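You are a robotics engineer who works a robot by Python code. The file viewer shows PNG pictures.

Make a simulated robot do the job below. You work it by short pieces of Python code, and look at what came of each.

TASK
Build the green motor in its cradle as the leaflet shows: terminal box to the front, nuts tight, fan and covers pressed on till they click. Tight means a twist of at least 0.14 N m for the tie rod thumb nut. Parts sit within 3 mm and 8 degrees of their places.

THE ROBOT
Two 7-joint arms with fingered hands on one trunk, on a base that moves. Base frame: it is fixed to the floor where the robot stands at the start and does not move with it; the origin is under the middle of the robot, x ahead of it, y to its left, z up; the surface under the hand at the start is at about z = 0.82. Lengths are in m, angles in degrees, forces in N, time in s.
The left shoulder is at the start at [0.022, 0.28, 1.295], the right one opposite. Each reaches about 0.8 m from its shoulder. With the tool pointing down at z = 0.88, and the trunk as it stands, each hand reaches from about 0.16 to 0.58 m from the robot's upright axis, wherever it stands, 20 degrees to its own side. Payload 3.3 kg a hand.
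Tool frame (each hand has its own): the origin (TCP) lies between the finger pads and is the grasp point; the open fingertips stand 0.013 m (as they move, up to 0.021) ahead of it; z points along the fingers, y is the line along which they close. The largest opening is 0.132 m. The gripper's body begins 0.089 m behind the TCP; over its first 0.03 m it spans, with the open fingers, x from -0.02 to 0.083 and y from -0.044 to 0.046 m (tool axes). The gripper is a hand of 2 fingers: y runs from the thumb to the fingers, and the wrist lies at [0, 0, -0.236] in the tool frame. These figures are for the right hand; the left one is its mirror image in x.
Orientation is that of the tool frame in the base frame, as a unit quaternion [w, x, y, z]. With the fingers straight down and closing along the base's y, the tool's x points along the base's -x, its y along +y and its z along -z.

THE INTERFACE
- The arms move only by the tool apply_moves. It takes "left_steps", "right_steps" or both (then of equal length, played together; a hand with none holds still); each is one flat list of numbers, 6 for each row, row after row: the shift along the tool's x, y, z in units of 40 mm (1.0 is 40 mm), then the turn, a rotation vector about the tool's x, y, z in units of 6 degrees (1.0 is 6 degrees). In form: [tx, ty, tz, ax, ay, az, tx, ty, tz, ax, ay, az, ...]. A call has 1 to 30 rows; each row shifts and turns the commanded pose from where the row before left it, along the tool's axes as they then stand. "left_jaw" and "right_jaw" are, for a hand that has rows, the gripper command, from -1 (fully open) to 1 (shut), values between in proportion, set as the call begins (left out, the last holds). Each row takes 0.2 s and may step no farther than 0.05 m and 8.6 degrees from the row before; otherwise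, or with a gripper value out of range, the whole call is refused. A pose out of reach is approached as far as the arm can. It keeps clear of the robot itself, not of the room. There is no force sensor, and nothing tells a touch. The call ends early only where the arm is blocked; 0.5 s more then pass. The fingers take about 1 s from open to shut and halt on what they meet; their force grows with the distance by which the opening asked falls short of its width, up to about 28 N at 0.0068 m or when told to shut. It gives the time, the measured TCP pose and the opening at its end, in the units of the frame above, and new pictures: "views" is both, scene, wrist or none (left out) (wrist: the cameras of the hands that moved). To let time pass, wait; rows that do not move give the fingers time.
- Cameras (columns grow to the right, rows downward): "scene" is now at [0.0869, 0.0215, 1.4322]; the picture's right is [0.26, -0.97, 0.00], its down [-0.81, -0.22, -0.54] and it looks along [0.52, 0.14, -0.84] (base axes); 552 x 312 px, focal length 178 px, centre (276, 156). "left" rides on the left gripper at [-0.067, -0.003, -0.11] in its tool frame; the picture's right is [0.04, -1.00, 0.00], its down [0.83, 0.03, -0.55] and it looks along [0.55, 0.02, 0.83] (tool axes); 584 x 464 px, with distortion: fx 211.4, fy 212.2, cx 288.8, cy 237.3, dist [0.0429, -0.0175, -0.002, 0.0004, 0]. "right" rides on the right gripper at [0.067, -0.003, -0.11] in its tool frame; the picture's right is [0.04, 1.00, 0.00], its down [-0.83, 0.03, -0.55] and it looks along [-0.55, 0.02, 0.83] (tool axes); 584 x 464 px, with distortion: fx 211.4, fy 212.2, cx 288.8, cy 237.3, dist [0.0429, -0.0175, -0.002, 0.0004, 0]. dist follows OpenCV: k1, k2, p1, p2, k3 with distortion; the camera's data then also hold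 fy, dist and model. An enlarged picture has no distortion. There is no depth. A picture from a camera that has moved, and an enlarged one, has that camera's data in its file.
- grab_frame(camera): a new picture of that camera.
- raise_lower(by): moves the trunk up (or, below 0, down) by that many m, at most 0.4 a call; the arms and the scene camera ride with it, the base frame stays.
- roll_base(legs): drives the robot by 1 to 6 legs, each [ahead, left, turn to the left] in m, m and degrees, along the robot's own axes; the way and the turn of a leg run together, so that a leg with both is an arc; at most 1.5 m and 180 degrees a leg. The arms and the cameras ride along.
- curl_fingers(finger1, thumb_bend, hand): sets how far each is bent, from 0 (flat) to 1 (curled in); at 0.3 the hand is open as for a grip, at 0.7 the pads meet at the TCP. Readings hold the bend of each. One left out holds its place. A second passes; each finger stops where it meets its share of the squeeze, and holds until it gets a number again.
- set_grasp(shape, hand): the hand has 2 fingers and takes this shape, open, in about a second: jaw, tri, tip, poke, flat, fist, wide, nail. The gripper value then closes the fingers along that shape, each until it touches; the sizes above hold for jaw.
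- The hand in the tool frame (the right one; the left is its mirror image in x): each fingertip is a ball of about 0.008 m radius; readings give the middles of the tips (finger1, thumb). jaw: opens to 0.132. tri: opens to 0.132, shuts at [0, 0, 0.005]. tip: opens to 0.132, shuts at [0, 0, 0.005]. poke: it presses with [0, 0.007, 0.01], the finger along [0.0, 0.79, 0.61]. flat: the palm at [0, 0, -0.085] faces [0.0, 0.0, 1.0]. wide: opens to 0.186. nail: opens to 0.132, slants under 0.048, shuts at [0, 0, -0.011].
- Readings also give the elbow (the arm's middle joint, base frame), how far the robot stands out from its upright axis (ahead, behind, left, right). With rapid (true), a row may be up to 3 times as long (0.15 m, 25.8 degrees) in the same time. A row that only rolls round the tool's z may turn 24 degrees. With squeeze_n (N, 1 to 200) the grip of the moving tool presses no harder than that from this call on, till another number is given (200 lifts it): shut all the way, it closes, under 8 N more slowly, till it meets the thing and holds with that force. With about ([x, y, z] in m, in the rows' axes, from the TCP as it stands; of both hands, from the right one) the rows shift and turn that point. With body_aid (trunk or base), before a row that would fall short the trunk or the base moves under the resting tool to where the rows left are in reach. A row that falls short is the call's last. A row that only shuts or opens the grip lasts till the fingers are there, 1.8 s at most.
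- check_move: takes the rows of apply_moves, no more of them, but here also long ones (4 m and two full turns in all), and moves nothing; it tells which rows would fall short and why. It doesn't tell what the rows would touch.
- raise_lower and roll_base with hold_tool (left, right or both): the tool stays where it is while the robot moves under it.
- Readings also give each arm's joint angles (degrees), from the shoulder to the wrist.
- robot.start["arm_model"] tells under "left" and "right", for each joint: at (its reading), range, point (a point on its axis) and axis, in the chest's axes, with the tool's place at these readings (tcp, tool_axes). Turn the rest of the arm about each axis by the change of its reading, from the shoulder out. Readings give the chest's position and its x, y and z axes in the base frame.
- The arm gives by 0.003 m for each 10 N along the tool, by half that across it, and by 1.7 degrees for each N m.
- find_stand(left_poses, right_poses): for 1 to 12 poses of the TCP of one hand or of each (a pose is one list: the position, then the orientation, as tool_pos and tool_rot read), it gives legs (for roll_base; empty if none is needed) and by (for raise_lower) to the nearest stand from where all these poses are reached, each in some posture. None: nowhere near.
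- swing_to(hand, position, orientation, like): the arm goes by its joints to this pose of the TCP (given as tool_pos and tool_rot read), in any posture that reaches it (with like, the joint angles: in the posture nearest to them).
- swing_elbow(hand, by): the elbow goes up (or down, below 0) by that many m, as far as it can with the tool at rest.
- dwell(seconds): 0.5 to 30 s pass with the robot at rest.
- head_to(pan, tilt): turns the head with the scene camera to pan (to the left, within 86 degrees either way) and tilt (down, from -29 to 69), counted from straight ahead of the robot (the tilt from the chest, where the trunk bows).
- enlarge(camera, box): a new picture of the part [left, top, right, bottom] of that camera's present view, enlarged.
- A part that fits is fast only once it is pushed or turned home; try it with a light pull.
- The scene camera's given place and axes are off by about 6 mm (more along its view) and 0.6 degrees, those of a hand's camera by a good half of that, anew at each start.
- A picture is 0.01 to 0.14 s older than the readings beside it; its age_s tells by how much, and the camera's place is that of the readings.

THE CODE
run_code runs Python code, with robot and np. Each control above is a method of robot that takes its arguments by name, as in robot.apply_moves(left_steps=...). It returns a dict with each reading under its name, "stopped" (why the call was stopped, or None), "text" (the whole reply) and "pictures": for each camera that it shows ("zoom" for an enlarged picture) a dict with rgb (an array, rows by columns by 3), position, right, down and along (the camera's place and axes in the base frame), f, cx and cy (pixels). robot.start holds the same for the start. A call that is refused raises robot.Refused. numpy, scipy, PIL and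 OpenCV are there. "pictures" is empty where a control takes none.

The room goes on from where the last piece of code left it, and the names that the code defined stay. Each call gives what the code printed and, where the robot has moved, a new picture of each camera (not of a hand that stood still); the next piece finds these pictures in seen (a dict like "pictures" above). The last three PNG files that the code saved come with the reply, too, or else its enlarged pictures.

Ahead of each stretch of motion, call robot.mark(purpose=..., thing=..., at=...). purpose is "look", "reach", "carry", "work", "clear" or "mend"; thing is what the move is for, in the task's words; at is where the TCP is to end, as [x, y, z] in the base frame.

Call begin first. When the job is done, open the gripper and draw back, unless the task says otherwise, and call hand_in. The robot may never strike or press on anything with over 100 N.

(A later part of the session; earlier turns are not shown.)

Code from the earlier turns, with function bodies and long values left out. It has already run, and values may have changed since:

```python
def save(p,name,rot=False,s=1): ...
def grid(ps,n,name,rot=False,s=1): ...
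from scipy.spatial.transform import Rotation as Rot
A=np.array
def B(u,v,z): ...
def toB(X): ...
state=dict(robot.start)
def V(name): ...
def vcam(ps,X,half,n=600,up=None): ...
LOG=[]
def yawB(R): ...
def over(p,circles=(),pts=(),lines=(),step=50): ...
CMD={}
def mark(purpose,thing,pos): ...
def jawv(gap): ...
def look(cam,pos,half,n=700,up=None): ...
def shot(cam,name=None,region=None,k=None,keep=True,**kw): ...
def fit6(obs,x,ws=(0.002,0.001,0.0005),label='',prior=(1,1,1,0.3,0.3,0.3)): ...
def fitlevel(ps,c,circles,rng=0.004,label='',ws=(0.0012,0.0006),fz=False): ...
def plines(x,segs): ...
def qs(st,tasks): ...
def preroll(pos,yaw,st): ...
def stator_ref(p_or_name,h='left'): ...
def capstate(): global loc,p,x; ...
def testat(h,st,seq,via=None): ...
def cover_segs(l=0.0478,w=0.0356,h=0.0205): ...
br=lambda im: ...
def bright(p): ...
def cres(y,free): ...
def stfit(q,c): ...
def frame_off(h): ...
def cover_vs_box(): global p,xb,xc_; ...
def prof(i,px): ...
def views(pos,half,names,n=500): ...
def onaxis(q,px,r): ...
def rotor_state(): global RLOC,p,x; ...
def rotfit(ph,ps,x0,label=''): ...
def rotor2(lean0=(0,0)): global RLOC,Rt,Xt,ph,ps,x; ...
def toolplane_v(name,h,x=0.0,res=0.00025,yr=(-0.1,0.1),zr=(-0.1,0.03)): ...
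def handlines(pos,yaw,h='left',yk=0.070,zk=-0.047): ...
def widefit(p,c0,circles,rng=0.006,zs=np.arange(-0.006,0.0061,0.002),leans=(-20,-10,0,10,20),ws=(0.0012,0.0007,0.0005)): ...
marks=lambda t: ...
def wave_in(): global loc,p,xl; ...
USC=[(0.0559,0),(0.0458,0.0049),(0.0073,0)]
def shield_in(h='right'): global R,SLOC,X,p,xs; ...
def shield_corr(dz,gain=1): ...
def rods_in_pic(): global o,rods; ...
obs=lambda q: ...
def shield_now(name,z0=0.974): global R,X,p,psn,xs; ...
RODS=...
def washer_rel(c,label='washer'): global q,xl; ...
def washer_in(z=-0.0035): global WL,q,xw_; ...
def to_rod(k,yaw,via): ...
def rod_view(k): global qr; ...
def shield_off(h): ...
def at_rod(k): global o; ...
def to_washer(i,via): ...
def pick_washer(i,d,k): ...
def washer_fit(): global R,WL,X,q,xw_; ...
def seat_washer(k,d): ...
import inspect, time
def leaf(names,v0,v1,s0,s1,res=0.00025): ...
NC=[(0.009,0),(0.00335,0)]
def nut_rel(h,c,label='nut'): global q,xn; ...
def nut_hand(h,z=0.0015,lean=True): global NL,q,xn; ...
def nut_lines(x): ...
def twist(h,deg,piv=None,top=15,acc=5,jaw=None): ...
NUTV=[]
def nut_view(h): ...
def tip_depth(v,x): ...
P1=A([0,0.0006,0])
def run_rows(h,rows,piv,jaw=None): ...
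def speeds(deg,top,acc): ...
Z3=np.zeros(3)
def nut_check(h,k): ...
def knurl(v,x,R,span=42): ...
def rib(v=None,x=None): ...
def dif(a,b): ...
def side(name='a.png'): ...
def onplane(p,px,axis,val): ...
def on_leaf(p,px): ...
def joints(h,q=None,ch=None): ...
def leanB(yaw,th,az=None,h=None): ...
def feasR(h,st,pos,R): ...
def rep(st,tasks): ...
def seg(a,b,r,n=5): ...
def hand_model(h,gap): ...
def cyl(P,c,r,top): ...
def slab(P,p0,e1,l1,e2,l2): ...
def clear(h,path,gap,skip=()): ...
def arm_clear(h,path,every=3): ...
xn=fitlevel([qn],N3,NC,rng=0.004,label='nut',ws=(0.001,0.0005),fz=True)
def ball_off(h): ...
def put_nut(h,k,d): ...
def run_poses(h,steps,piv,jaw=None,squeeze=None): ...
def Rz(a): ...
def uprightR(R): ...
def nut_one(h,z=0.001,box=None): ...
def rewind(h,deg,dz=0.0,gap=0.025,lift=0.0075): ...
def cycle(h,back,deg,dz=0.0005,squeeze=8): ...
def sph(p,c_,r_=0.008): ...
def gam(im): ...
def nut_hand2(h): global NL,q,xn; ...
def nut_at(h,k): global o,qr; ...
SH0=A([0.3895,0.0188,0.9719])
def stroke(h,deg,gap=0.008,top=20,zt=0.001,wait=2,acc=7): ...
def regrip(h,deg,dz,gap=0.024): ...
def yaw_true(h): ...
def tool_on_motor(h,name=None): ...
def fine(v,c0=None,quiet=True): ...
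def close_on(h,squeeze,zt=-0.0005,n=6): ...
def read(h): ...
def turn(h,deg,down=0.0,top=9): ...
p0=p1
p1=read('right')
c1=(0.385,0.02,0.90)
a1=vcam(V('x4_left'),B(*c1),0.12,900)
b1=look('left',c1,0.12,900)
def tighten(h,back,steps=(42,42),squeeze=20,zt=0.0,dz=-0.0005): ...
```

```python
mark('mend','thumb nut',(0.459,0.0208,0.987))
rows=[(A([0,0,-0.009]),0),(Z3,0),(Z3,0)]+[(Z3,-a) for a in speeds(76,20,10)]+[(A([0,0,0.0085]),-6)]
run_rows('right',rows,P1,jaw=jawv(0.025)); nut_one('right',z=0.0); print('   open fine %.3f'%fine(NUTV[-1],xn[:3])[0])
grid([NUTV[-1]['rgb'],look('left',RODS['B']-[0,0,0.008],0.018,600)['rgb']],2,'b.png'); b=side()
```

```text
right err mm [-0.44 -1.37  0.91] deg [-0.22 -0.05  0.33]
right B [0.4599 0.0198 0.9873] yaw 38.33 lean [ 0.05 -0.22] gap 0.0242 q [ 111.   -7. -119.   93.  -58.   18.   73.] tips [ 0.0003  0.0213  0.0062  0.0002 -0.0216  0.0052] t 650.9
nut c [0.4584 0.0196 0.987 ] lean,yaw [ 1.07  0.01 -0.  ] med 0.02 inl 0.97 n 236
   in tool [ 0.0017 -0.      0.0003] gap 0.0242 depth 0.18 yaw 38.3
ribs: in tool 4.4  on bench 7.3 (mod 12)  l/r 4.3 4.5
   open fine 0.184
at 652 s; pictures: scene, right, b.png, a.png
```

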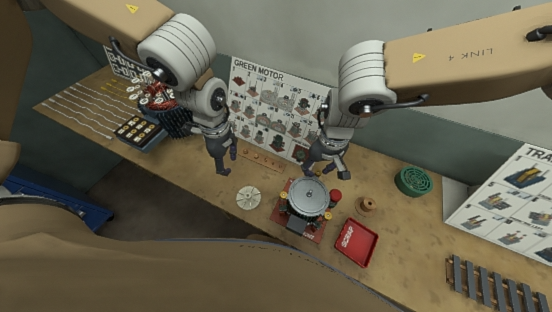

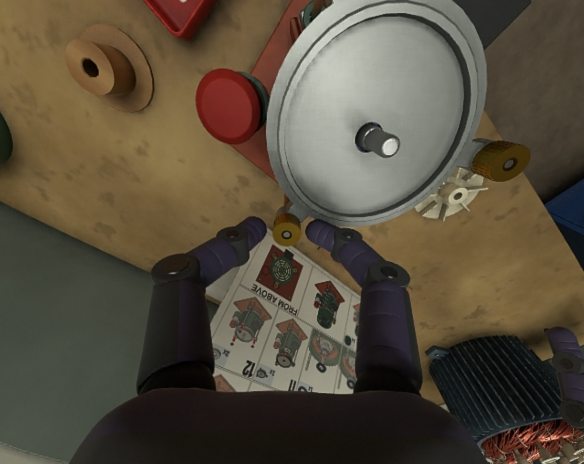

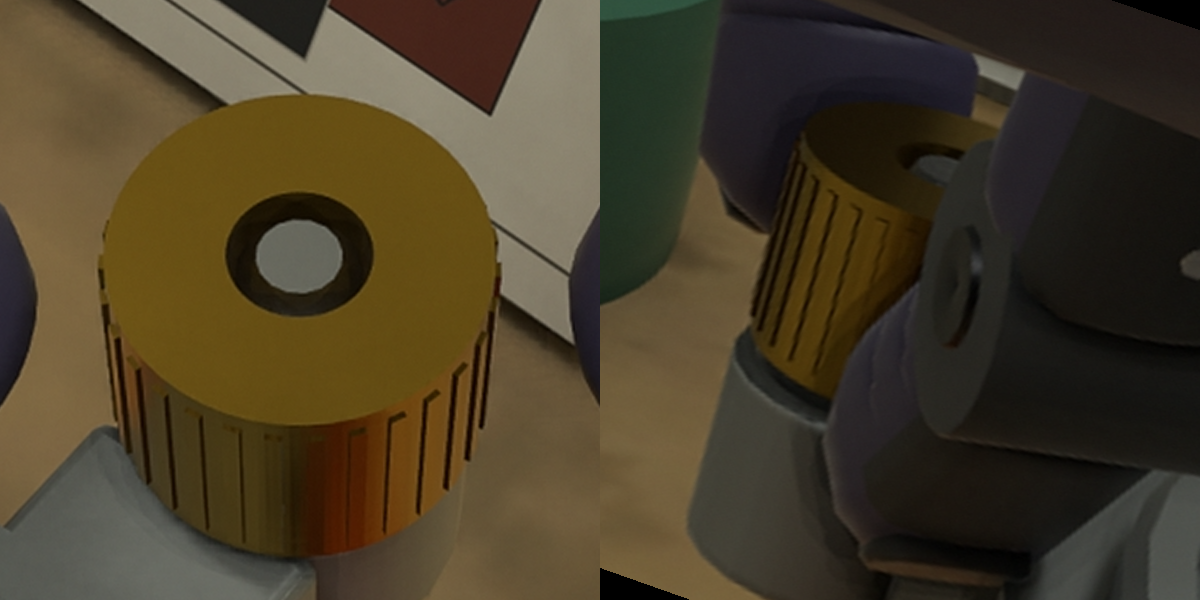

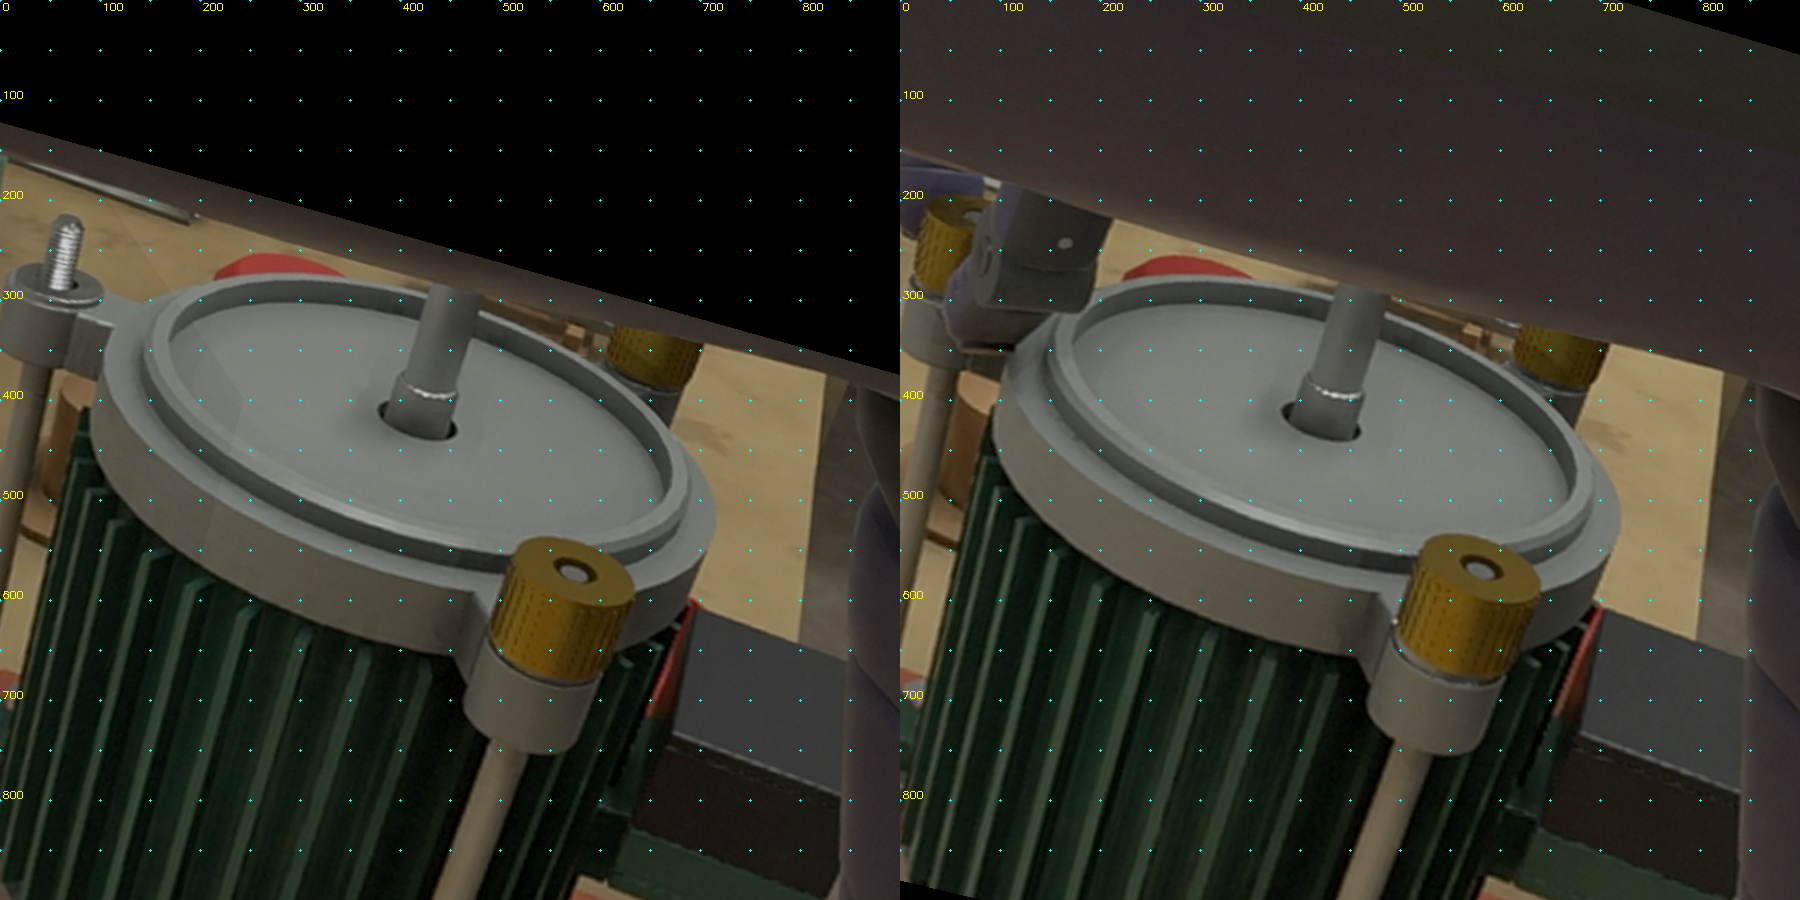

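```python
mark('work','thumb nut',(0.459,0.0208,0.987))
def close_to(h,gap,zt=0.0005,n=4):
    s=(NL-P1)*[0.7,0.7,0]+[0,0,np.clip(NL[2]-zt,-0.0015,0.002)]
    X,R=CMD[h]; P=X+R@(P1+s); return run_poses(h,[(P,R)]*n,P1,jaw=jawv(gap),squeeze=200)
def grip_ok(h):
    t=A(state[h+'_fingertips']); return t[0,1]>0.0085 and t[1,1]<-0.0085 and t[:,2].min()>0.001 and abs(NL[0])<0.002 and NL[2]<t[:,2].mean()+0.0003
def turn_check(h,steps):
    p0=read(h); out=[]
    for a_ in steps:
        if not grip_ok(h): print('GRIP NOT OK'); break
        turn(h,a_); p1=read(h); s_=(p1-p0+2)%12-2; p0=p1; out.append(round(float(s_),1)); print('>>> SLIP mod 12: %.1f of %d'%(s_,a_))
        if s_>2.0: break
    return out
close_to('right',0.011); print(turn_check('right',(42,42)))
grid([v['rgb'] for v in NUTV[-2:]]+[look('left',RODS['B']-[0,0,0.008],0.018,600)['rgb']],3,'b.png')
```

```text
right err mm [0.83 2.   2.08] deg [ 0.32 -0.4  -0.18]
right B [0.4605 0.0221 0.9887] yaw 37.82 lean [0.4  0.32] gap 0.0103 q [ 111.   -7. -118.   94.  -58.   18.   74.] tips [ 0.0007  0.0111  0.0033  0.0003 -0.011   0.0045] t 653.5
nut c [0.4625 0.0245 0.9847] lean,yaw [-0. -0. -0.] med 0.14 inl 0.81 n 133
   in tool [-0.0023  0.0006  0.0052] gap 0.0103 depth 0.80 yaw 37.8
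code250:6: RuntimeWarning: invalid value encountered in scalar divide
  ph=np.degrees(np.angle(zl/abs(zl)+zr/abs(zr)))/30
ribs: in tool nan  on bench nan (mod 12)  l/r 0.0 8.5
ribs: in tool nan  on bench nan (mod 12)  l/r 0.0 8.5
   FINE depth 1.188  sink 5.9 mm  below top -1.3 mm
GRIP NOT OK
[]
at 654 s; pictures: scene, right, b.png
```

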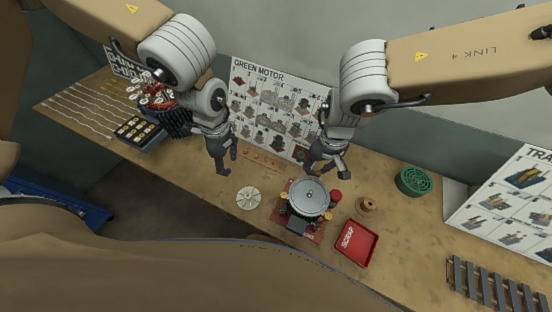

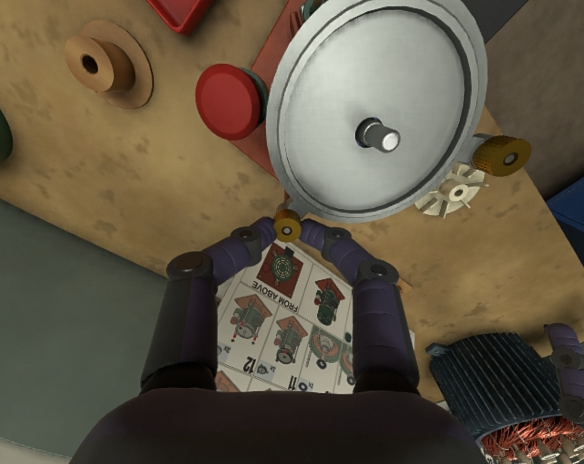

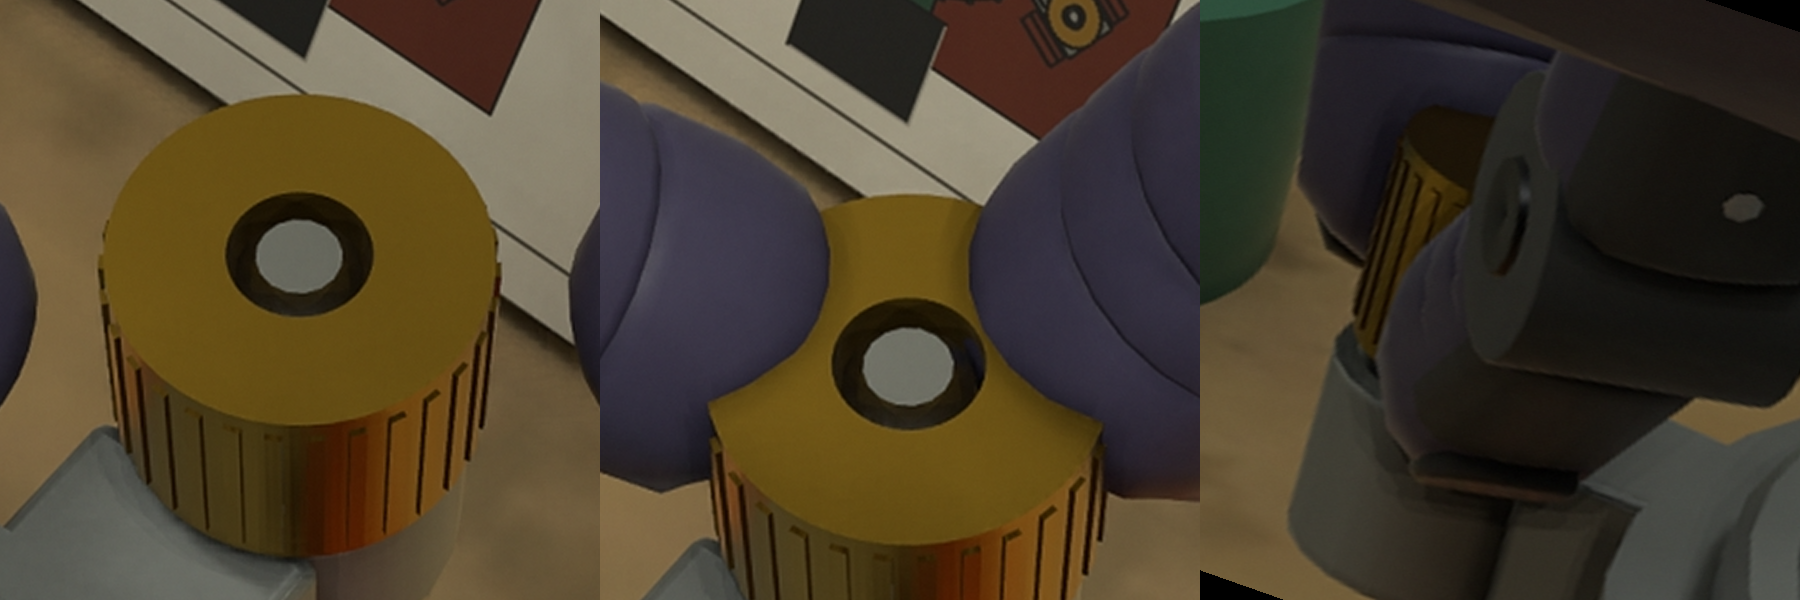

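```python
run_rows('right',[(Z3,0),(Z3,6),(Z3,8),(Z3,4)],P1,jaw=jawv(0.024)); nut_one('right',z=0.0); print('   open fine %.3f'%fine(NUTV[-1],xn[:3])[0])
if abs(NL[0])<0.0028 and abs(NL[1]-0.0006)<0.003 and -0.002<NL[2]<0.0025:
    close_to('right',0.014); print(turn_check('right',(30,30)))
grid([v['rgb'] for v in NUTV[-2:]]+[look('left',RODS['B']-[0,0,0.008],0.018,600)['rgb']],3,'b.png')
```

```text
right err mm [-0.37 -1.48  0.28] deg [ 0.35 -0.21 -0.1 ]
right B [0.4591 0.0186 0.9869] yaw 19.90 lean [0.21 0.35] gap 0.0237 q [ 108.   -5. -116.   93.  -62.   16.   90.] tips [ 0.0004  0.0198  0.0052 -0.0006 -0.0204  0.0054] t 658.3
nut c [0.459  0.0212 0.9855] lean,yaw [0.68 0.   0.  ] med 0.02 inl 0.97 n 238
   in tool [-0.0006  0.0014  0.0007] gap 0.0237 depth 0.36 yaw 19.8
ribs: in tool 10.1  on bench 8.2 (mod 12)  l/r 9.8 10.4
   open fine 0.378
right err mm [-1.54 -1.1  -1.18] deg [ 0.11  0.01 -0.1 ]
right B [0.4582 0.0197 0.9852] yaw 19.90 lean [-0.01  0.11] gap 0.0141 q [ 109.   -6. -116.   93.  -61.   16.   90.] tips [-0.0003  0.0149  0.0058  0.0002 -0.0141  0.0044] t 660.5
nut c [0.4579 0.0203 0.9852] lean,yaw [ 0.02  0.   -0.  ] med 0.02 inl 1.00 n 240
   in tool [-0.      0.0013 -0.0002] gap 0.0141 depth 0.20 yaw 19.9
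ribs: in tool 11.5  on bench 9.6 (mod 12)  l/r 11.1 11.9
ribs: in tool 11.5  on bench 9.6 (mod 12)  l/r 11.0 11.9
   FINE depth 0.230  sink 2.5 mm  below top 5.3 mm
right err mm [ 0.24 -1.37 -1.68] deg [-0.02 -0.11 -0.43]
right B [0.4596 0.0194 0.9847] yaw -10.43 lean [ 0.11 -0.03] gap 0.0128 q [ 106.   -5. -113.   92.  -66.   15.  119.] tips [-0.0003  0.0149  0.0058 -0.0003 -0.0147  0.0051] t 662.8
nut c [0.4582 0.0204 0.9858] lean,yaw [ 0.01 -0.    0.  ] med 0.01 inl 1.00 n 240
   in tool [ 0.0019  0.0012 -0.0011] gap 0.0128 depth 0.04 yaw -10.4
ribs: in tool 3.9  on bench 7.3 (mod 12)  l/r 3.5 4.2
ribs: in tool 3.8  on bench 7.3 (mod 12)  l/r 3.5 4.2
   FINE depth 0.062  sink 2.2 mm  below top 6.5 mm
>>> SLIP mod 12: 4.4 of 30
[4.4]
at 664 s; pictures: scene, right, b.png
```

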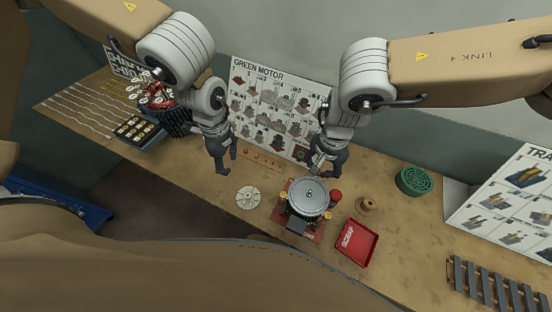

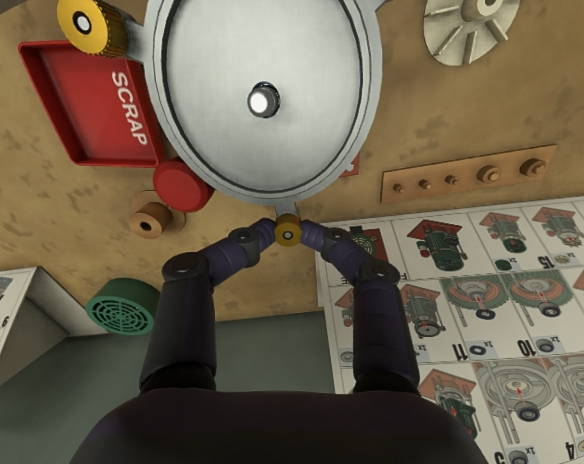

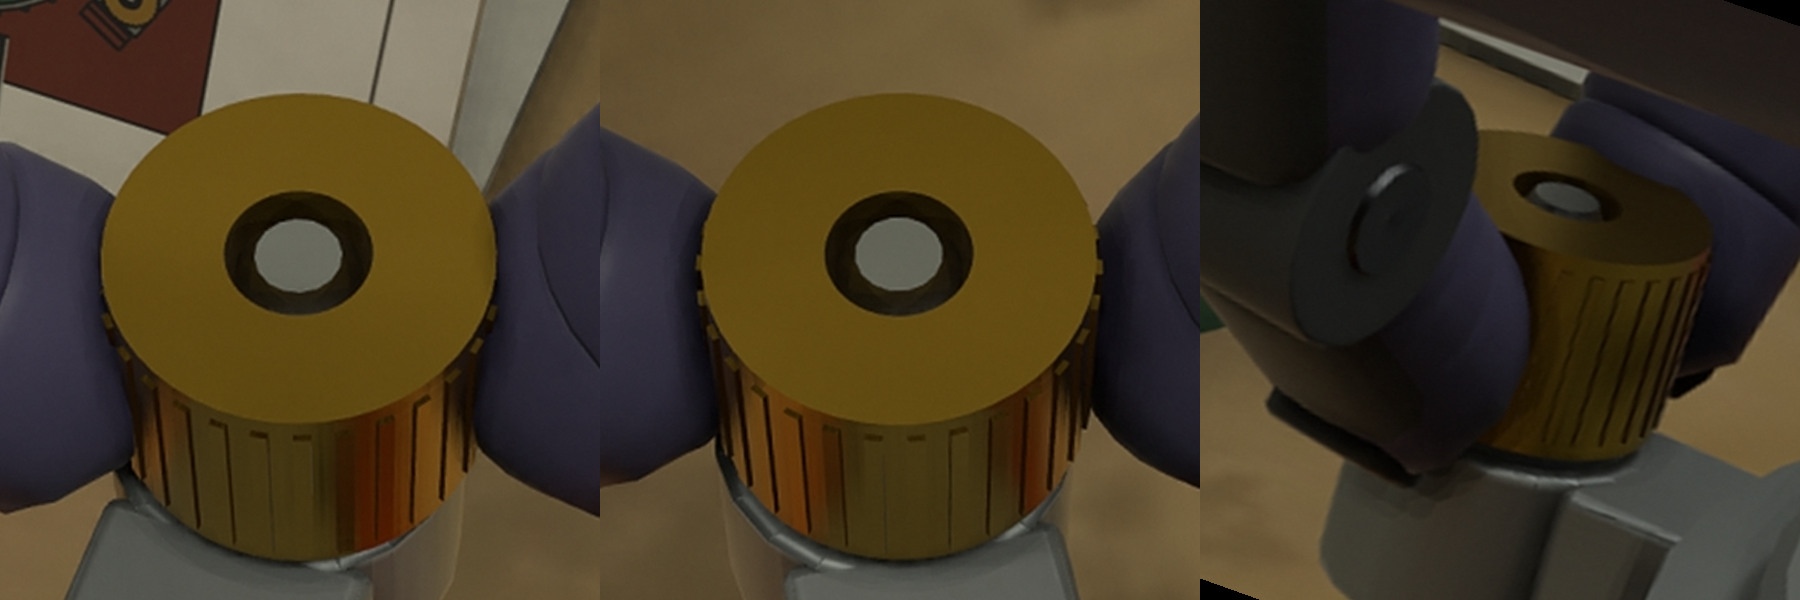

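```python
def motor_state(h,name=None):
    """one wide enlarged picture, located on the bench"""
    n=shot(h,name); vs=V(n); out={}
    for k in 'LRB':
        p_=vcam(vs,B(*RODS[k]),0.016,600)
        if (p_['rgb'].sum(2)==0).mean()>0.3: continue
        out[k]=fitlevel([p_],RODS[k]+[0,0,0.0003],NC,rng=0.004,label='nut '+k,ws=(0.001,0.0005,0.0003))[:3]-RODS[k]
    p_=vcam(vs,B(*SH0),0.09,1000); x=fit6([(p_,(0,0,dz),rr) for rr,dz in USC],np.r_[SH0,0,0,0],ws=(0.002,0.001,0.0005),label='shield',prior=(1,1,1,1,1,1e-6))
    print({k:np.round(v*1e3,1) for k,v in out.items()},'shield',np.round((x[:3]-SH0)*1e3,1)); return n
n=motor_state('right')
b1=look('left',c1,0.12,900); save(np.concatenate([over(a1),over(b1)],1),'a.png')
for i in range(3): read('right')
```

```text
locate r57 feat 2424 pts 916 nz(B mm) [ 0.99 -0.05  0.51] [ 0.04 -0.03  0.02] sd [0.07 0.07 0.05 0.01 0.01 0.01]
nut B c [0.4585 0.0206 0.9855] lean,yaw [ 0. -0.  0.] med 0.02 inl 1.00 n 239
shield c [0.388  0.0193 0.9719] lean,yaw [0.29 0.23 0.  ] med 0.06 inl 0.96 n 264
{'B': array([-0.6, -0.3, -0.4])} shield [-1.5  0.5 -0. ]
nut c [0.4573 0.0205 0.9851] lean,yaw [ 0.02 -0.    0.  ] med 0.02 inl 1.00 n 240
   in tool [ 0.0008  0.0014 -0.0006] gap 0.0128 depth 0.06 yaw -10.2
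ribs: in tool 1.9  on bench 5.6 (mod 12)  l/r 1.5 2.3
ribs: in tool 1.9  on bench 5.6 (mod 12)  l/r 1.5 2.3
   FINE depth 0.071  sink 2.2 mm  below top 6.0 mm
nut c [0.4573 0.0205 0.9851] lean,yaw [ 0.02 -0.   -0.  ] med 0.02 inl 1.00 n 240
   in tool [ 0.0008  0.0014 -0.0006] gap 0.0128 depth 0.06 yaw -10.2
ribs: in tool 1.9  on bench 5.6 (mod 12)  l/r 1.5 2.3
ribs: in tool 1.9  on bench 5.6 (mod 12)  l/r 1.5 2.3
   FINE depth 0.072  sink 2.2 mm  below top 6.0 mm
nut c [0.4573 0.0205 0.9851] lean,yaw [ 0.02 -0.   -0.  ] med 0.02 inl 1.00 n 240
   in tool [ 0.0008  0.0014 -0.0006] gap 0.0128 depth 0.06 yaw -10.2
ribs: in tool 1.9  on bench 5.6 (mod 12)  l/r 1.5 2.3
ribs: in tool 1.9  on bench 5.6 (mod 12)  l/r 1.5 2.3
   FINE depth 0.072  sink 2.2 mm  below top 6.0 mm
at 666 s; pictures: a.png
```

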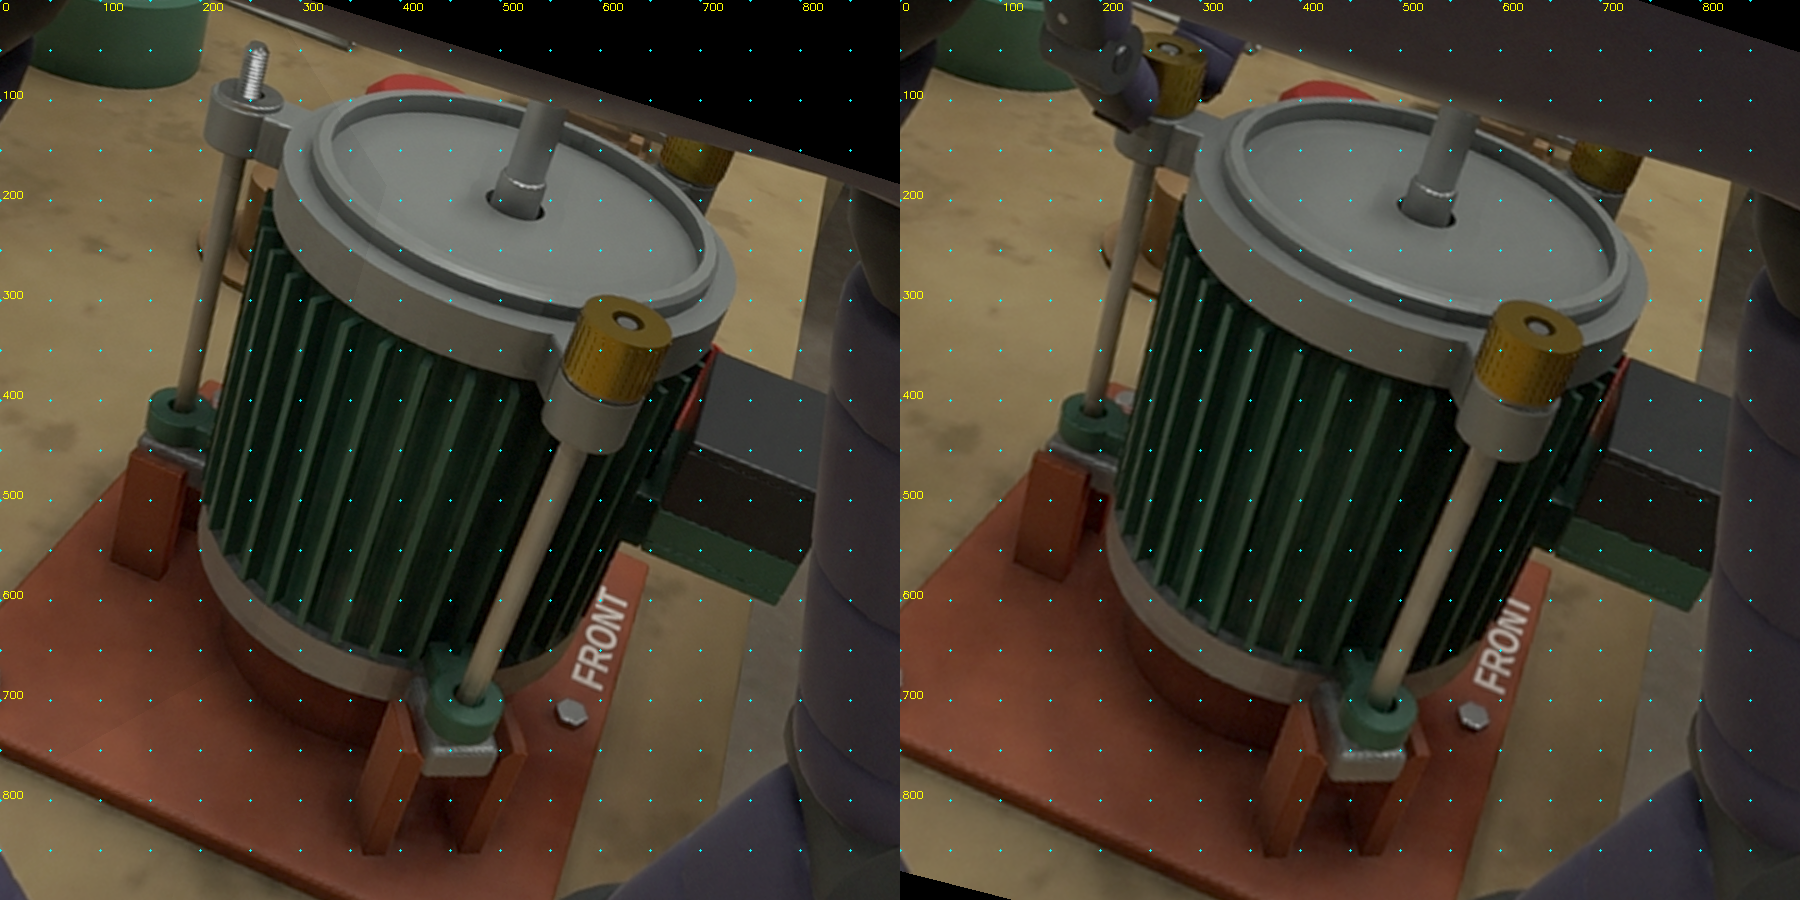

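```python
import io,contextlib
def full_fit(v):
    o_=toB(v['position']); al=toB(v['along']); dist=v['f']*0.014/300; c0=o_+al*dist+[0,0,0.004]
    with contextlib.redirect_stdout(io.StringIO()):
        az=np.degrees(np.arctan2(*(o_-c0)[1::-1]))
        x=fit6([(v,(0,0,0),0.009,(az-35,az+35)),(v,(0,0,0),0.009,(az+145,az+215)),(v,(0,0,0),0.00335)],np.r_[c0,0,0,0],ws=(0.0005,0.0003,0.0002),prior=(1,1,1e-5,10,10,1e-6))
        x2=fit6([(v,(0,0,0),0.009,(az-42,az+42)),(v,(0,0,0),0.009,(az+138,az+222)),(v,(0,0,0),0.00335)],x,ws=(0.0003,0.0002),prior=(1,1,1,10,10,1e-6))
    dep_,lat,xb=fine(v); return x,x2,dep_,lat,az
N_=len(NUTV)
for i in range(N_-33,N_):
    try:
        x,x2,dep_,lat,az=full_fit(NUTV[i]); print(i,'az %4.0f depth %.3f side %6.3f lean'%(az,dep_,lat),np.round(np.degrees(x[3:5]),2),np.round(np.degrees(x2[3:5]),2))
    except Exception as ex: print(i,'-')
```

```text
38 az  137 depth 2.791 side -0.001 lean [ 0.17 -0.07] [ 0.33 -0.26]
39 az   54 depth 2.806 side -0.012 lean [-0.05  0.09] [-0.01  0.04]
40 az  137 depth 2.079 side  0.007 lean [ 0.07 -0.18] [ 0.38 -0.47]
41 az   56 depth 2.070 side  0.000 lean [-0.04  0.12] [-0.06  0.1 ]
42 az  137 depth 1.352 side  0.003 lean [ 0.13 -0.03] [ 0.41 -0.31]
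43 az   55 depth 1.355 side  0.003 lean [-0.16  0.22] [-0.18  0.18]
44 az  138 depth 0.582 side  0.006 lean [ 0.06 -0.04] [ 0.15 -0.12]
45 az -136 depth 0.573 side -0.001 lean [0.35 0.22] [0.3  0.21]
46 az -178 depth 0.451 side -0.007 lean [0.13 0.14] [0.51 0.13]
47 az  140 depth 0.405 side -0.004 lean [ 0.09 -0.03] [ 0.16 -0.1 ]
48 az -140 depth 0.379 side  0.010 lean [0.61 0.2 ] [0.59 0.22]
49 az  177 depth 0.368 side  0.010 lean [ 0.14 -0.02] [ 0.6  -0.04]
50 az  177 depth 0.405 side  0.003 lean [0.19 0.09] [0.59 0.08]
51 az -140 depth 0.285 side  0.017 lean [ 0.27 -0.02] [0.66 0.18]
52 az -140 depth 0.253 side  0.005 lean [ 0.18 -0.02] [0.5  0.29]
53 az -170 depth 0.183 side  0.007 lean [0.14 0.01] [0.73 0.12]
54 az  148 depth 0.256 side -0.021 lean [ 0.15 -0.01] [ 0.54 -0.27]
55 az  148 depth 0.258 side -0.022 lean [ 0.14 -0.01] [ 0.54 -0.29]
56 az  148 depth 0.258 side -0.022 lean [ 0.14 -0.01] [ 0.53 -0.28]
57 az  148 depth 0.257 side -0.022 lean [0.15 0.01] [ 0.53 -0.27]
58 az  148 depth 0.259 side -0.022 lean [0.14 0.01] [ 0.54 -0.26]
59 az -139 depth 0.364 side  0.022 lean [0.64 0.27] [0.72 0.32]
60 az -138 depth 2.750 side  5.267 lean [-3.22  4.04] [-1.96  4.65]
61 az -175 depth -0.083 side -0.178 lean [-0.77  3.79] [-1.45  3.54]
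62 az  141 depth 1.129 side  0.200 lean [-0.02 -0.44] [ 3.03 -1.71]
63 az -141 depth 0.184 side  0.022 lean [0.88 0.4 ] [0.7  0.31]
64 az -141 depth 1.188 side  0.127 lean [-2.73  0.88] [-5.02 -4.02]
65 az -158 depth 0.378 side  0.012 lean [0.7  0.13] [0.94 0.15]
66 az -158 depth 0.230 side  0.016 lean [ 0.2  -0.06] [0.68 0.1 ]
67 az  172 depth 0.062 side  0.004 lean [ 0.1  -0.02] [ 0.41 -0.05]
68 az  172 depth 0.071 side -0.000 lean [ 0.2  -0.02] [ 0.5  -0.07]
69 az  172 depth 0.072 side  0.000 lean [ 0.2  -0.04] [ 0.52 -0.09]
70 az  172 depth 0.072 side -0.001 lean [ 0.2  -0.02] [ 0.53 -0.06]
at 666 s; pictures: none, as the robot has not moved
```

```python
def read(h):
    with contextlib.redirect_stdout(io.StringIO()):
        nut_one(h); dep_,lat,xb=fine(NUTV[-1],xn[:3]); t=A(state[h+'_fingertips']); an,g=knurl(NUTV[-1],xb,None); ph=rib(NUTV[-1],xb)
    print('   in tool',np.round(NL*1e3,1),'depth %.3f  sink %.1f  below top %.1f  ribs tool %.1f bench %.1f'%(dep_,17-(t[0,1]-t[1,1])*500,(t[:,2].mean()-NL[2])*1e3,ph,(ph+an.mean())%12)); return ph
print(turn_check('right',(18,)))
```

```text
in tool [ 0.8  1.4 -0.6] depth 0.072  sink 2.2  below top 6.0  ribs tool 1.9 bench 5.6
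right err mm [ 0.57 -2.4  -1.78] deg [ 0.26  0.02 -0.11]
right B [0.4598 0.0184 0.9846] yaw -28.11 lean [-0.02  0.26] gap 0.0146 q [ 104.   -4. -110.   92.  -69.   13.  135.] tips [ 0.0008  0.014   0.0045 -0.0001 -0.0129  0.0041] t 667.1
   in tool [ 1.5  1.1 -0.2] depth 0.072  sink 3.6  below top 4.5  ribs tool 4.0 bench 2.2
>>> SLIP mod 12: 2.1 of 18
[2.1]
at 667 s; pictures: scene, right, 3065_zoom.png, 3067_zoom.png
```

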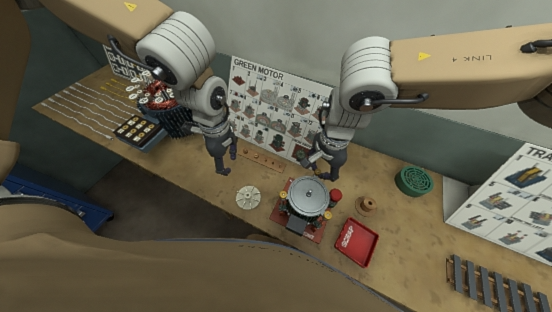

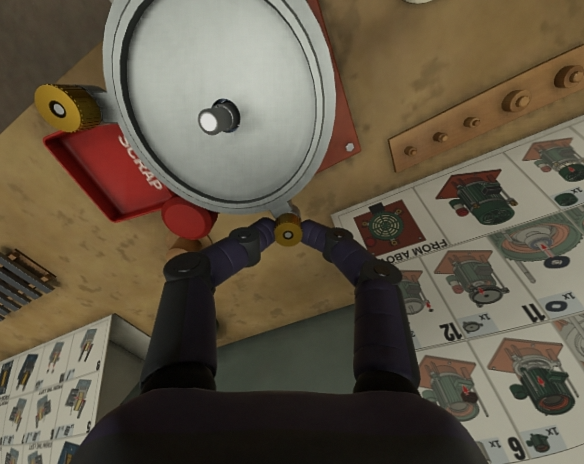

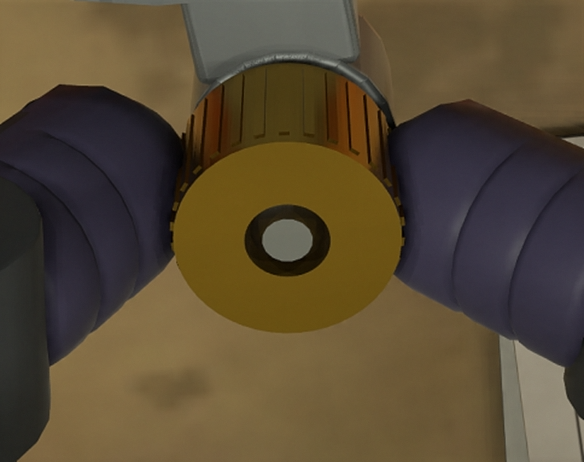

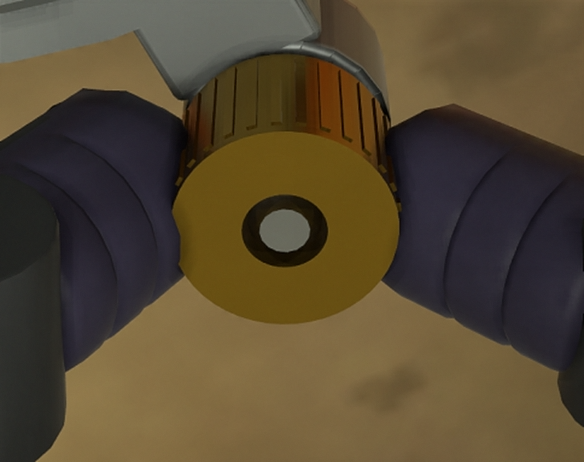

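```python
import inspect
p=read('right'); print(NL,P1, state['right_fingertips'], yawB(CMD['right'][1]) if True else '')
print([k for k in state.keys()])
save(over(NUTV[-1]),'a.png')
```

```text
in tool [ 0.4  1.  -0.7] depth 0.112  sink 3.6  below top 5.0  ribs tool 2.1 bench 0.2
[ 0.0004  0.001  -0.0007] [0.     0.0006 0.    ] [[0.0008, 0.014, 0.0045], [-0.0001, -0.0129, 0.0041]] -27.999999999999968
['stopped', 'text', 't', 'left_tool_pos', 'left_tool_rot', 'left_finger_gap', 'left_shape', 'left_bend', 'left_fingertips', 'left_joint angles', 'left_elbow', 'right_tool_pos', 'right_tool_rot', 'right_finger_gap', 'right_shape', 'right_bend', 'right_fingertips', 'right_joint angles', 'right_elbow', "right joints allow a turn about the tool's z of", 'trunk travel left (down, up)', 'robot x, y, heading', 'stands out', 'chest position', 'chest axes', 'head pan, tilt', 'pictures']
at 669 s; pictures: a.png
```

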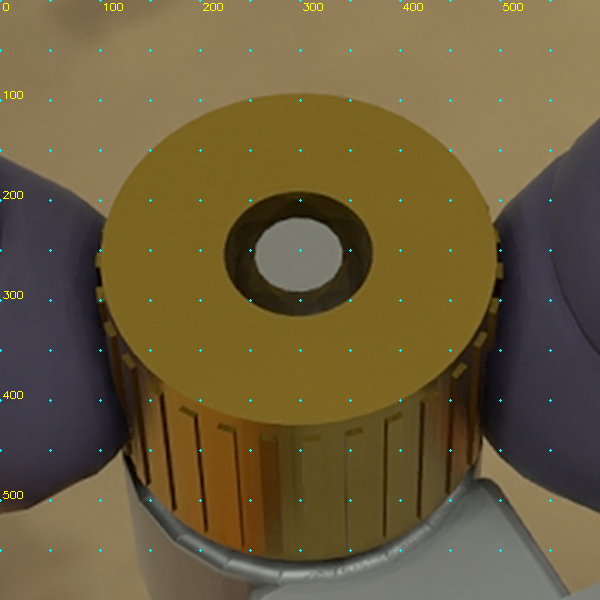

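```python
from PIL import Image
def bore(v):
    im=v['rgb'][170:340,205:390].astype(float); im=np.clip((im-10)*3.0,0,255).astype(np.uint8)
    return np.array(Image.fromarray(im).resize((370,340),Image.BICUBIC))
ims=[bore(v) for v in NUTV[-8:]]
save(np.concatenate([np.concatenate(ims[:4],1),np.concatenate(ims[4:],1)],0),'a.png')
print(len(NUTV), state["right joints allow a turn about the tool's z of"])
```

```text
74 [40.0, -180.0]
at 669 s; pictures: a.png
```

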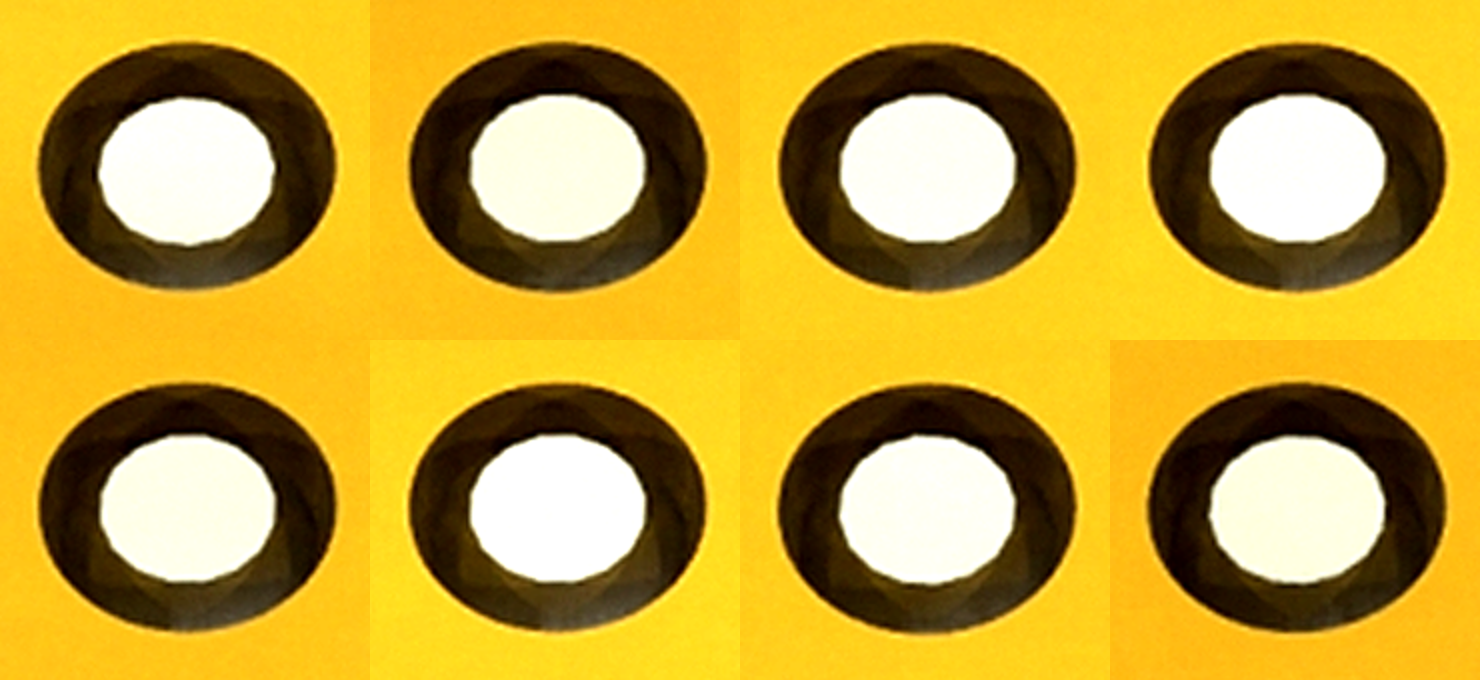

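```python
def Rq(q): return Rot.from_quat([q[1],q[2],q[3],q[0]]).as_matrix()
for e in LOG[-45:]:
    R=Rq(e['right_tool_rot']); t=A(e['right_fingertips'])
    print(round(e['t'],1),'yaw %.2f'%yawB(R),np.round(toB(e['right_tool_pos']),4),'gap',e['right_finger_gap'],'sink %.1f'%(17-(t[0,1]-t[1,1])*500),'j7',e['right_joint angles'][6],e['right_tool_rot'])
```

```text
517.0 yaw 148.55 [ 0.5069 -0.1485  1.0396] gap 0.0326 sink -7.2 j7 -54.3 [-0.001, 0.99, -0.144, 0.001]
522.2 yaw 148.55 [ 0.5067 -0.1484  1.0398] gap 0.0326 sink -7.2 j7 -54.2 [-0.001, 0.99, -0.144, 0.001]
526.5 yaw 148.55 [ 0.5068 -0.1485  1.0398] gap 0.0326 sink -7.2 j7 -54.3 [-0.001, 0.99, -0.144, 0.001]
532.3 yaw 148.55 [ 0.5069 -0.1484  1.0397] gap 0.0326 sink -7.2 j7 -54.3 [-0.001, 0.99, -0.144, 0.001]
536.9 yaw 148.55 [ 0.5068 -0.1485  1.0398] gap 0.0326 sink -7.2 j7 -54.3 [-0.001, 0.99, -0.144, 0.001]
541.2 yaw 148.55 [ 0.5068 -0.1485  1.0398] gap 0.0326 sink -7.2 j7 -54.3 [-0.001, 0.99, -0.144, 0.001]
548.0 yaw 148.55 [ 0.5079 -0.1477  1.0409] gap 0.0326 sink -7.2 j7 -54.3 [-0.001, 0.99, -0.144, 0.001]
553.0 yaw 44.58 [0.6994 0.0044 0.8511] gap 0.0273 sink -4.9 j7 7.1 [0.241, -0.477, 0.834, 0.136]
554.4 yaw 44.71 [0.7022 0.012  0.835 ] gap 0.0274 sink -4.9 j7 5.1 [0.241, -0.478, 0.834, 0.137]
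555.1 yaw 44.43 [0.7019 0.0123 0.8348] gap 0.029 sink -4.9 j7 5.2 [0.243, -0.476, 0.834, 0.135]
556.6 yaw 44.58 [0.702  0.0109 0.8334] gap 0.0138 sink 2.4 j7 5.3 [0.241, -0.477, 0.834, 0.136]
558.1 yaw 44.49 [0.6977 0.0092 0.8446] gap 0.0134 sink 2.4 j7 7.7 [0.241, -0.476, 0.834, 0.136]
561.5 yaw 54.86 [0.4575 0.0197 1.0162] gap 0.0134 sink 2.2 j7 65.3 [0.228, -0.549, 0.788, 0.16]
562.4 yaw 54.76 [0.4597 0.0204 1.004 ] gap 0.0134 sink 2.2 j7 62.0 [0.216, -0.55, 0.792, 0.154]
563.9 yaw 54.83 [0.4599 0.0214 0.9938] gap 0.0135 sink 2.2 j7 60.4 [0.217, -0.55, 0.791, 0.155]
568.2 yaw -91.41 [0.4597 0.0232 0.9922] gap 0.0248 sink -2.5 j7 -150.7 [0.0, 0.619, 0.785, -0.001]
573.1 yaw -44.92 [0.4599 0.0192 0.9886] gap 0.0119 sink 3.0 j7 151.3 [0.001, 0.259, 0.966, 0.001]
577.4 yaw -125.52 [0.4594 0.0213 0.9884] gap 0.0251 sink -4.4 j7 -119.7 [-0.002, 0.822, 0.569, -0.001]
581.8 yaw -44.92 [0.4589 0.0204 0.9884] gap 0.0108 sink 2.2 j7 151.3 [0.004, 0.259, 0.966, 0.001]
586.6 yaw -125.84 [0.4617 0.0198 0.9895] gap 0.025 sink -3.4 j7 -119.1 [0.001, 0.824, 0.567, 0.0]
591.0 yaw -45.39 [0.4591 0.0199 0.9885] gap 0.0129 sink 4.4 j7 151.7 [0.002, 0.263, 0.965, 0.002]
595.4 yaw -125.99 [0.4587 0.0211 0.9888] gap 0.0239 sink -3.0 j7 -118.3 [0.001, 0.825, 0.566, -0.001]
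600.3 yaw -45.17 [0.4583 0.0191 0.988 ] gap 0.0102 sink 6.2 j7 151.5 [0.002, 0.261, 0.965, 0.001]
604.6 yaw -125.84 [0.4601 0.0204 0.9883] gap 0.0262 sink -2.8 j7 -118.4 [0.0, 0.824, 0.567, 0.0]
609.5 yaw -44.22 [0.4585 0.0204 0.9874] gap 0.0133 sink 7.0 j7 151.0 [0.001, 0.253, 0.967, 0.0]
612.6 yaw 42.17 [0.4593 0.0188 0.987 ] gap 0.0244 sink -2.2 j7 69.7 [0.0, -0.478, 0.879, 0.001]
615.3 yaw -0.08 [0.4594 0.019  0.9875] gap 0.0116 sink 6.5 j7 108.9 [-0.001, -0.129, 0.992, 0.002]
617.2 yaw -41.86 [0.4588 0.0197 0.9885] gap 0.013 sink 6.5 j7 148.0 [0.002, 0.233, 0.972, 0.001]
620.4 yaw 38.23 [0.4596 0.0203 0.9848] gap 0.0243 sink -3.0 j7 73.2 [-0.001, -0.447, 0.894, 0.001]
624.3 yaw -3.88 [0.4595 0.0193 0.988 ] gap 0.0129 sink 5.0 j7 112.5 [0.001, -0.096, 0.995, -0.001]
630.5 yaw -3.88 [0.4596 0.0202 0.9848] gap 0.0243 sink -3.8 j7 112.7 [0.002, -0.096, 0.995, -0.002]
631.6 yaw 38.08 [0.4598 0.0201 0.9849] gap 0.0244 sink -3.8 j7 74.2 [0.002, -0.446, 0.895, 0.0]
634.2 yaw 37.82 [0.4601 0.0182 0.988 ] gap 0.0069 sink 6.7 j7 74.3 [0.003, -0.444, 0.896, 0.0]
636.3 yaw 8.28 [0.4602 0.0182 0.9885] gap 0.007 sink 5.9 j7 100.5 [-0.002, -0.201, 0.98, -0.001]
638.3 yaw -33.77 [0.4581 0.0186 0.9883] gap 0.0069 sink 6.8 j7 140.4 [0.001, 0.164, 0.987, 0.0]
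640.9 yaw 39.77 [0.4591 0.0197 0.9848] gap 0.0261 sink -3.1 j7 72.1 [0.0, -0.459, 0.888, -0.001]
643.0 yaw 39.77 [0.4649 0.0256 0.9878] gap 0.0009 sink 13.8 j7 72.4 [0.006, -0.459, 0.888, 0.003]
645.2 yaw -1.93 [0.4604 0.0272 0.9883] gap 0.0009 sink 14.4 j7 110.8 [-0.001, -0.113, 0.994, 0.007]
647.6 yaw -43.86 [0.4637 0.0252 0.9893] gap 0.0008 sink 14.4 j7 150.6 [0.003, 0.25, 0.968, 0.006]
650.9 yaw 38.33 [0.4599 0.0198 0.9873] gap 0.0242 sink -4.4 j7 73.2 [0.0, -0.448, 0.894, -0.002]
653.5 yaw 37.82 [0.4605 0.0221 0.9887] gap 0.0103 sink 5.9 j7 73.9 [0.004, -0.444, 0.896, 0.002]
658.3 yaw 19.90 [0.4591 0.0186 0.9869] gap 0.0237 sink -3.1 j7 90.2 [0.002, -0.299, 0.954, 0.003]
660.5 yaw 19.90 [0.4582 0.0197 0.9852] gap 0.0141 sink 2.5 j7 90.3 [0.0, -0.299, 0.954, 0.001]
662.8 yaw -10.43 [0.4596 0.0194 0.9847] gap 0.0128 sink 2.2 j7 118.8 [0.001, -0.039, 0.999, 0.0]
667.1 yaw -28.11 [0.4598 0.0184 0.9846] gap 0.0146 sink 3.6 j7 135.0 [-0.001, 0.115, 0.993, 0.002]
at 669 s; pictures: none, as the robot has not moved
```

```python
g=robot.grab_frame(camera='right')['pictures']['right']; print({k:v for k,v in g.items() if k!='rgb'})
Image.fromarray(g['rgb']).resize((1168,928)).save('a.png')
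```

```text
{'position': array([0.3712, 0.1489, 1.0958]), 'right': array([0.1871, 0.9823, 0.005 ]), 'down': array([ 0.8197, -0.1589,  0.5502]), 'along': array([ 0.5413, -0.0989, -0.835 ]), 'f': 211.4, 'cx': 288.8, 'cy': 237.3, 'fy': 212.2, 'dist': array([ 0.0429, -0.0175, -0.002 ,  0.0004,  0.    ]), 'model': 'radial', 'age_s': 0.043}
at 670 s; pictures: a.png
```

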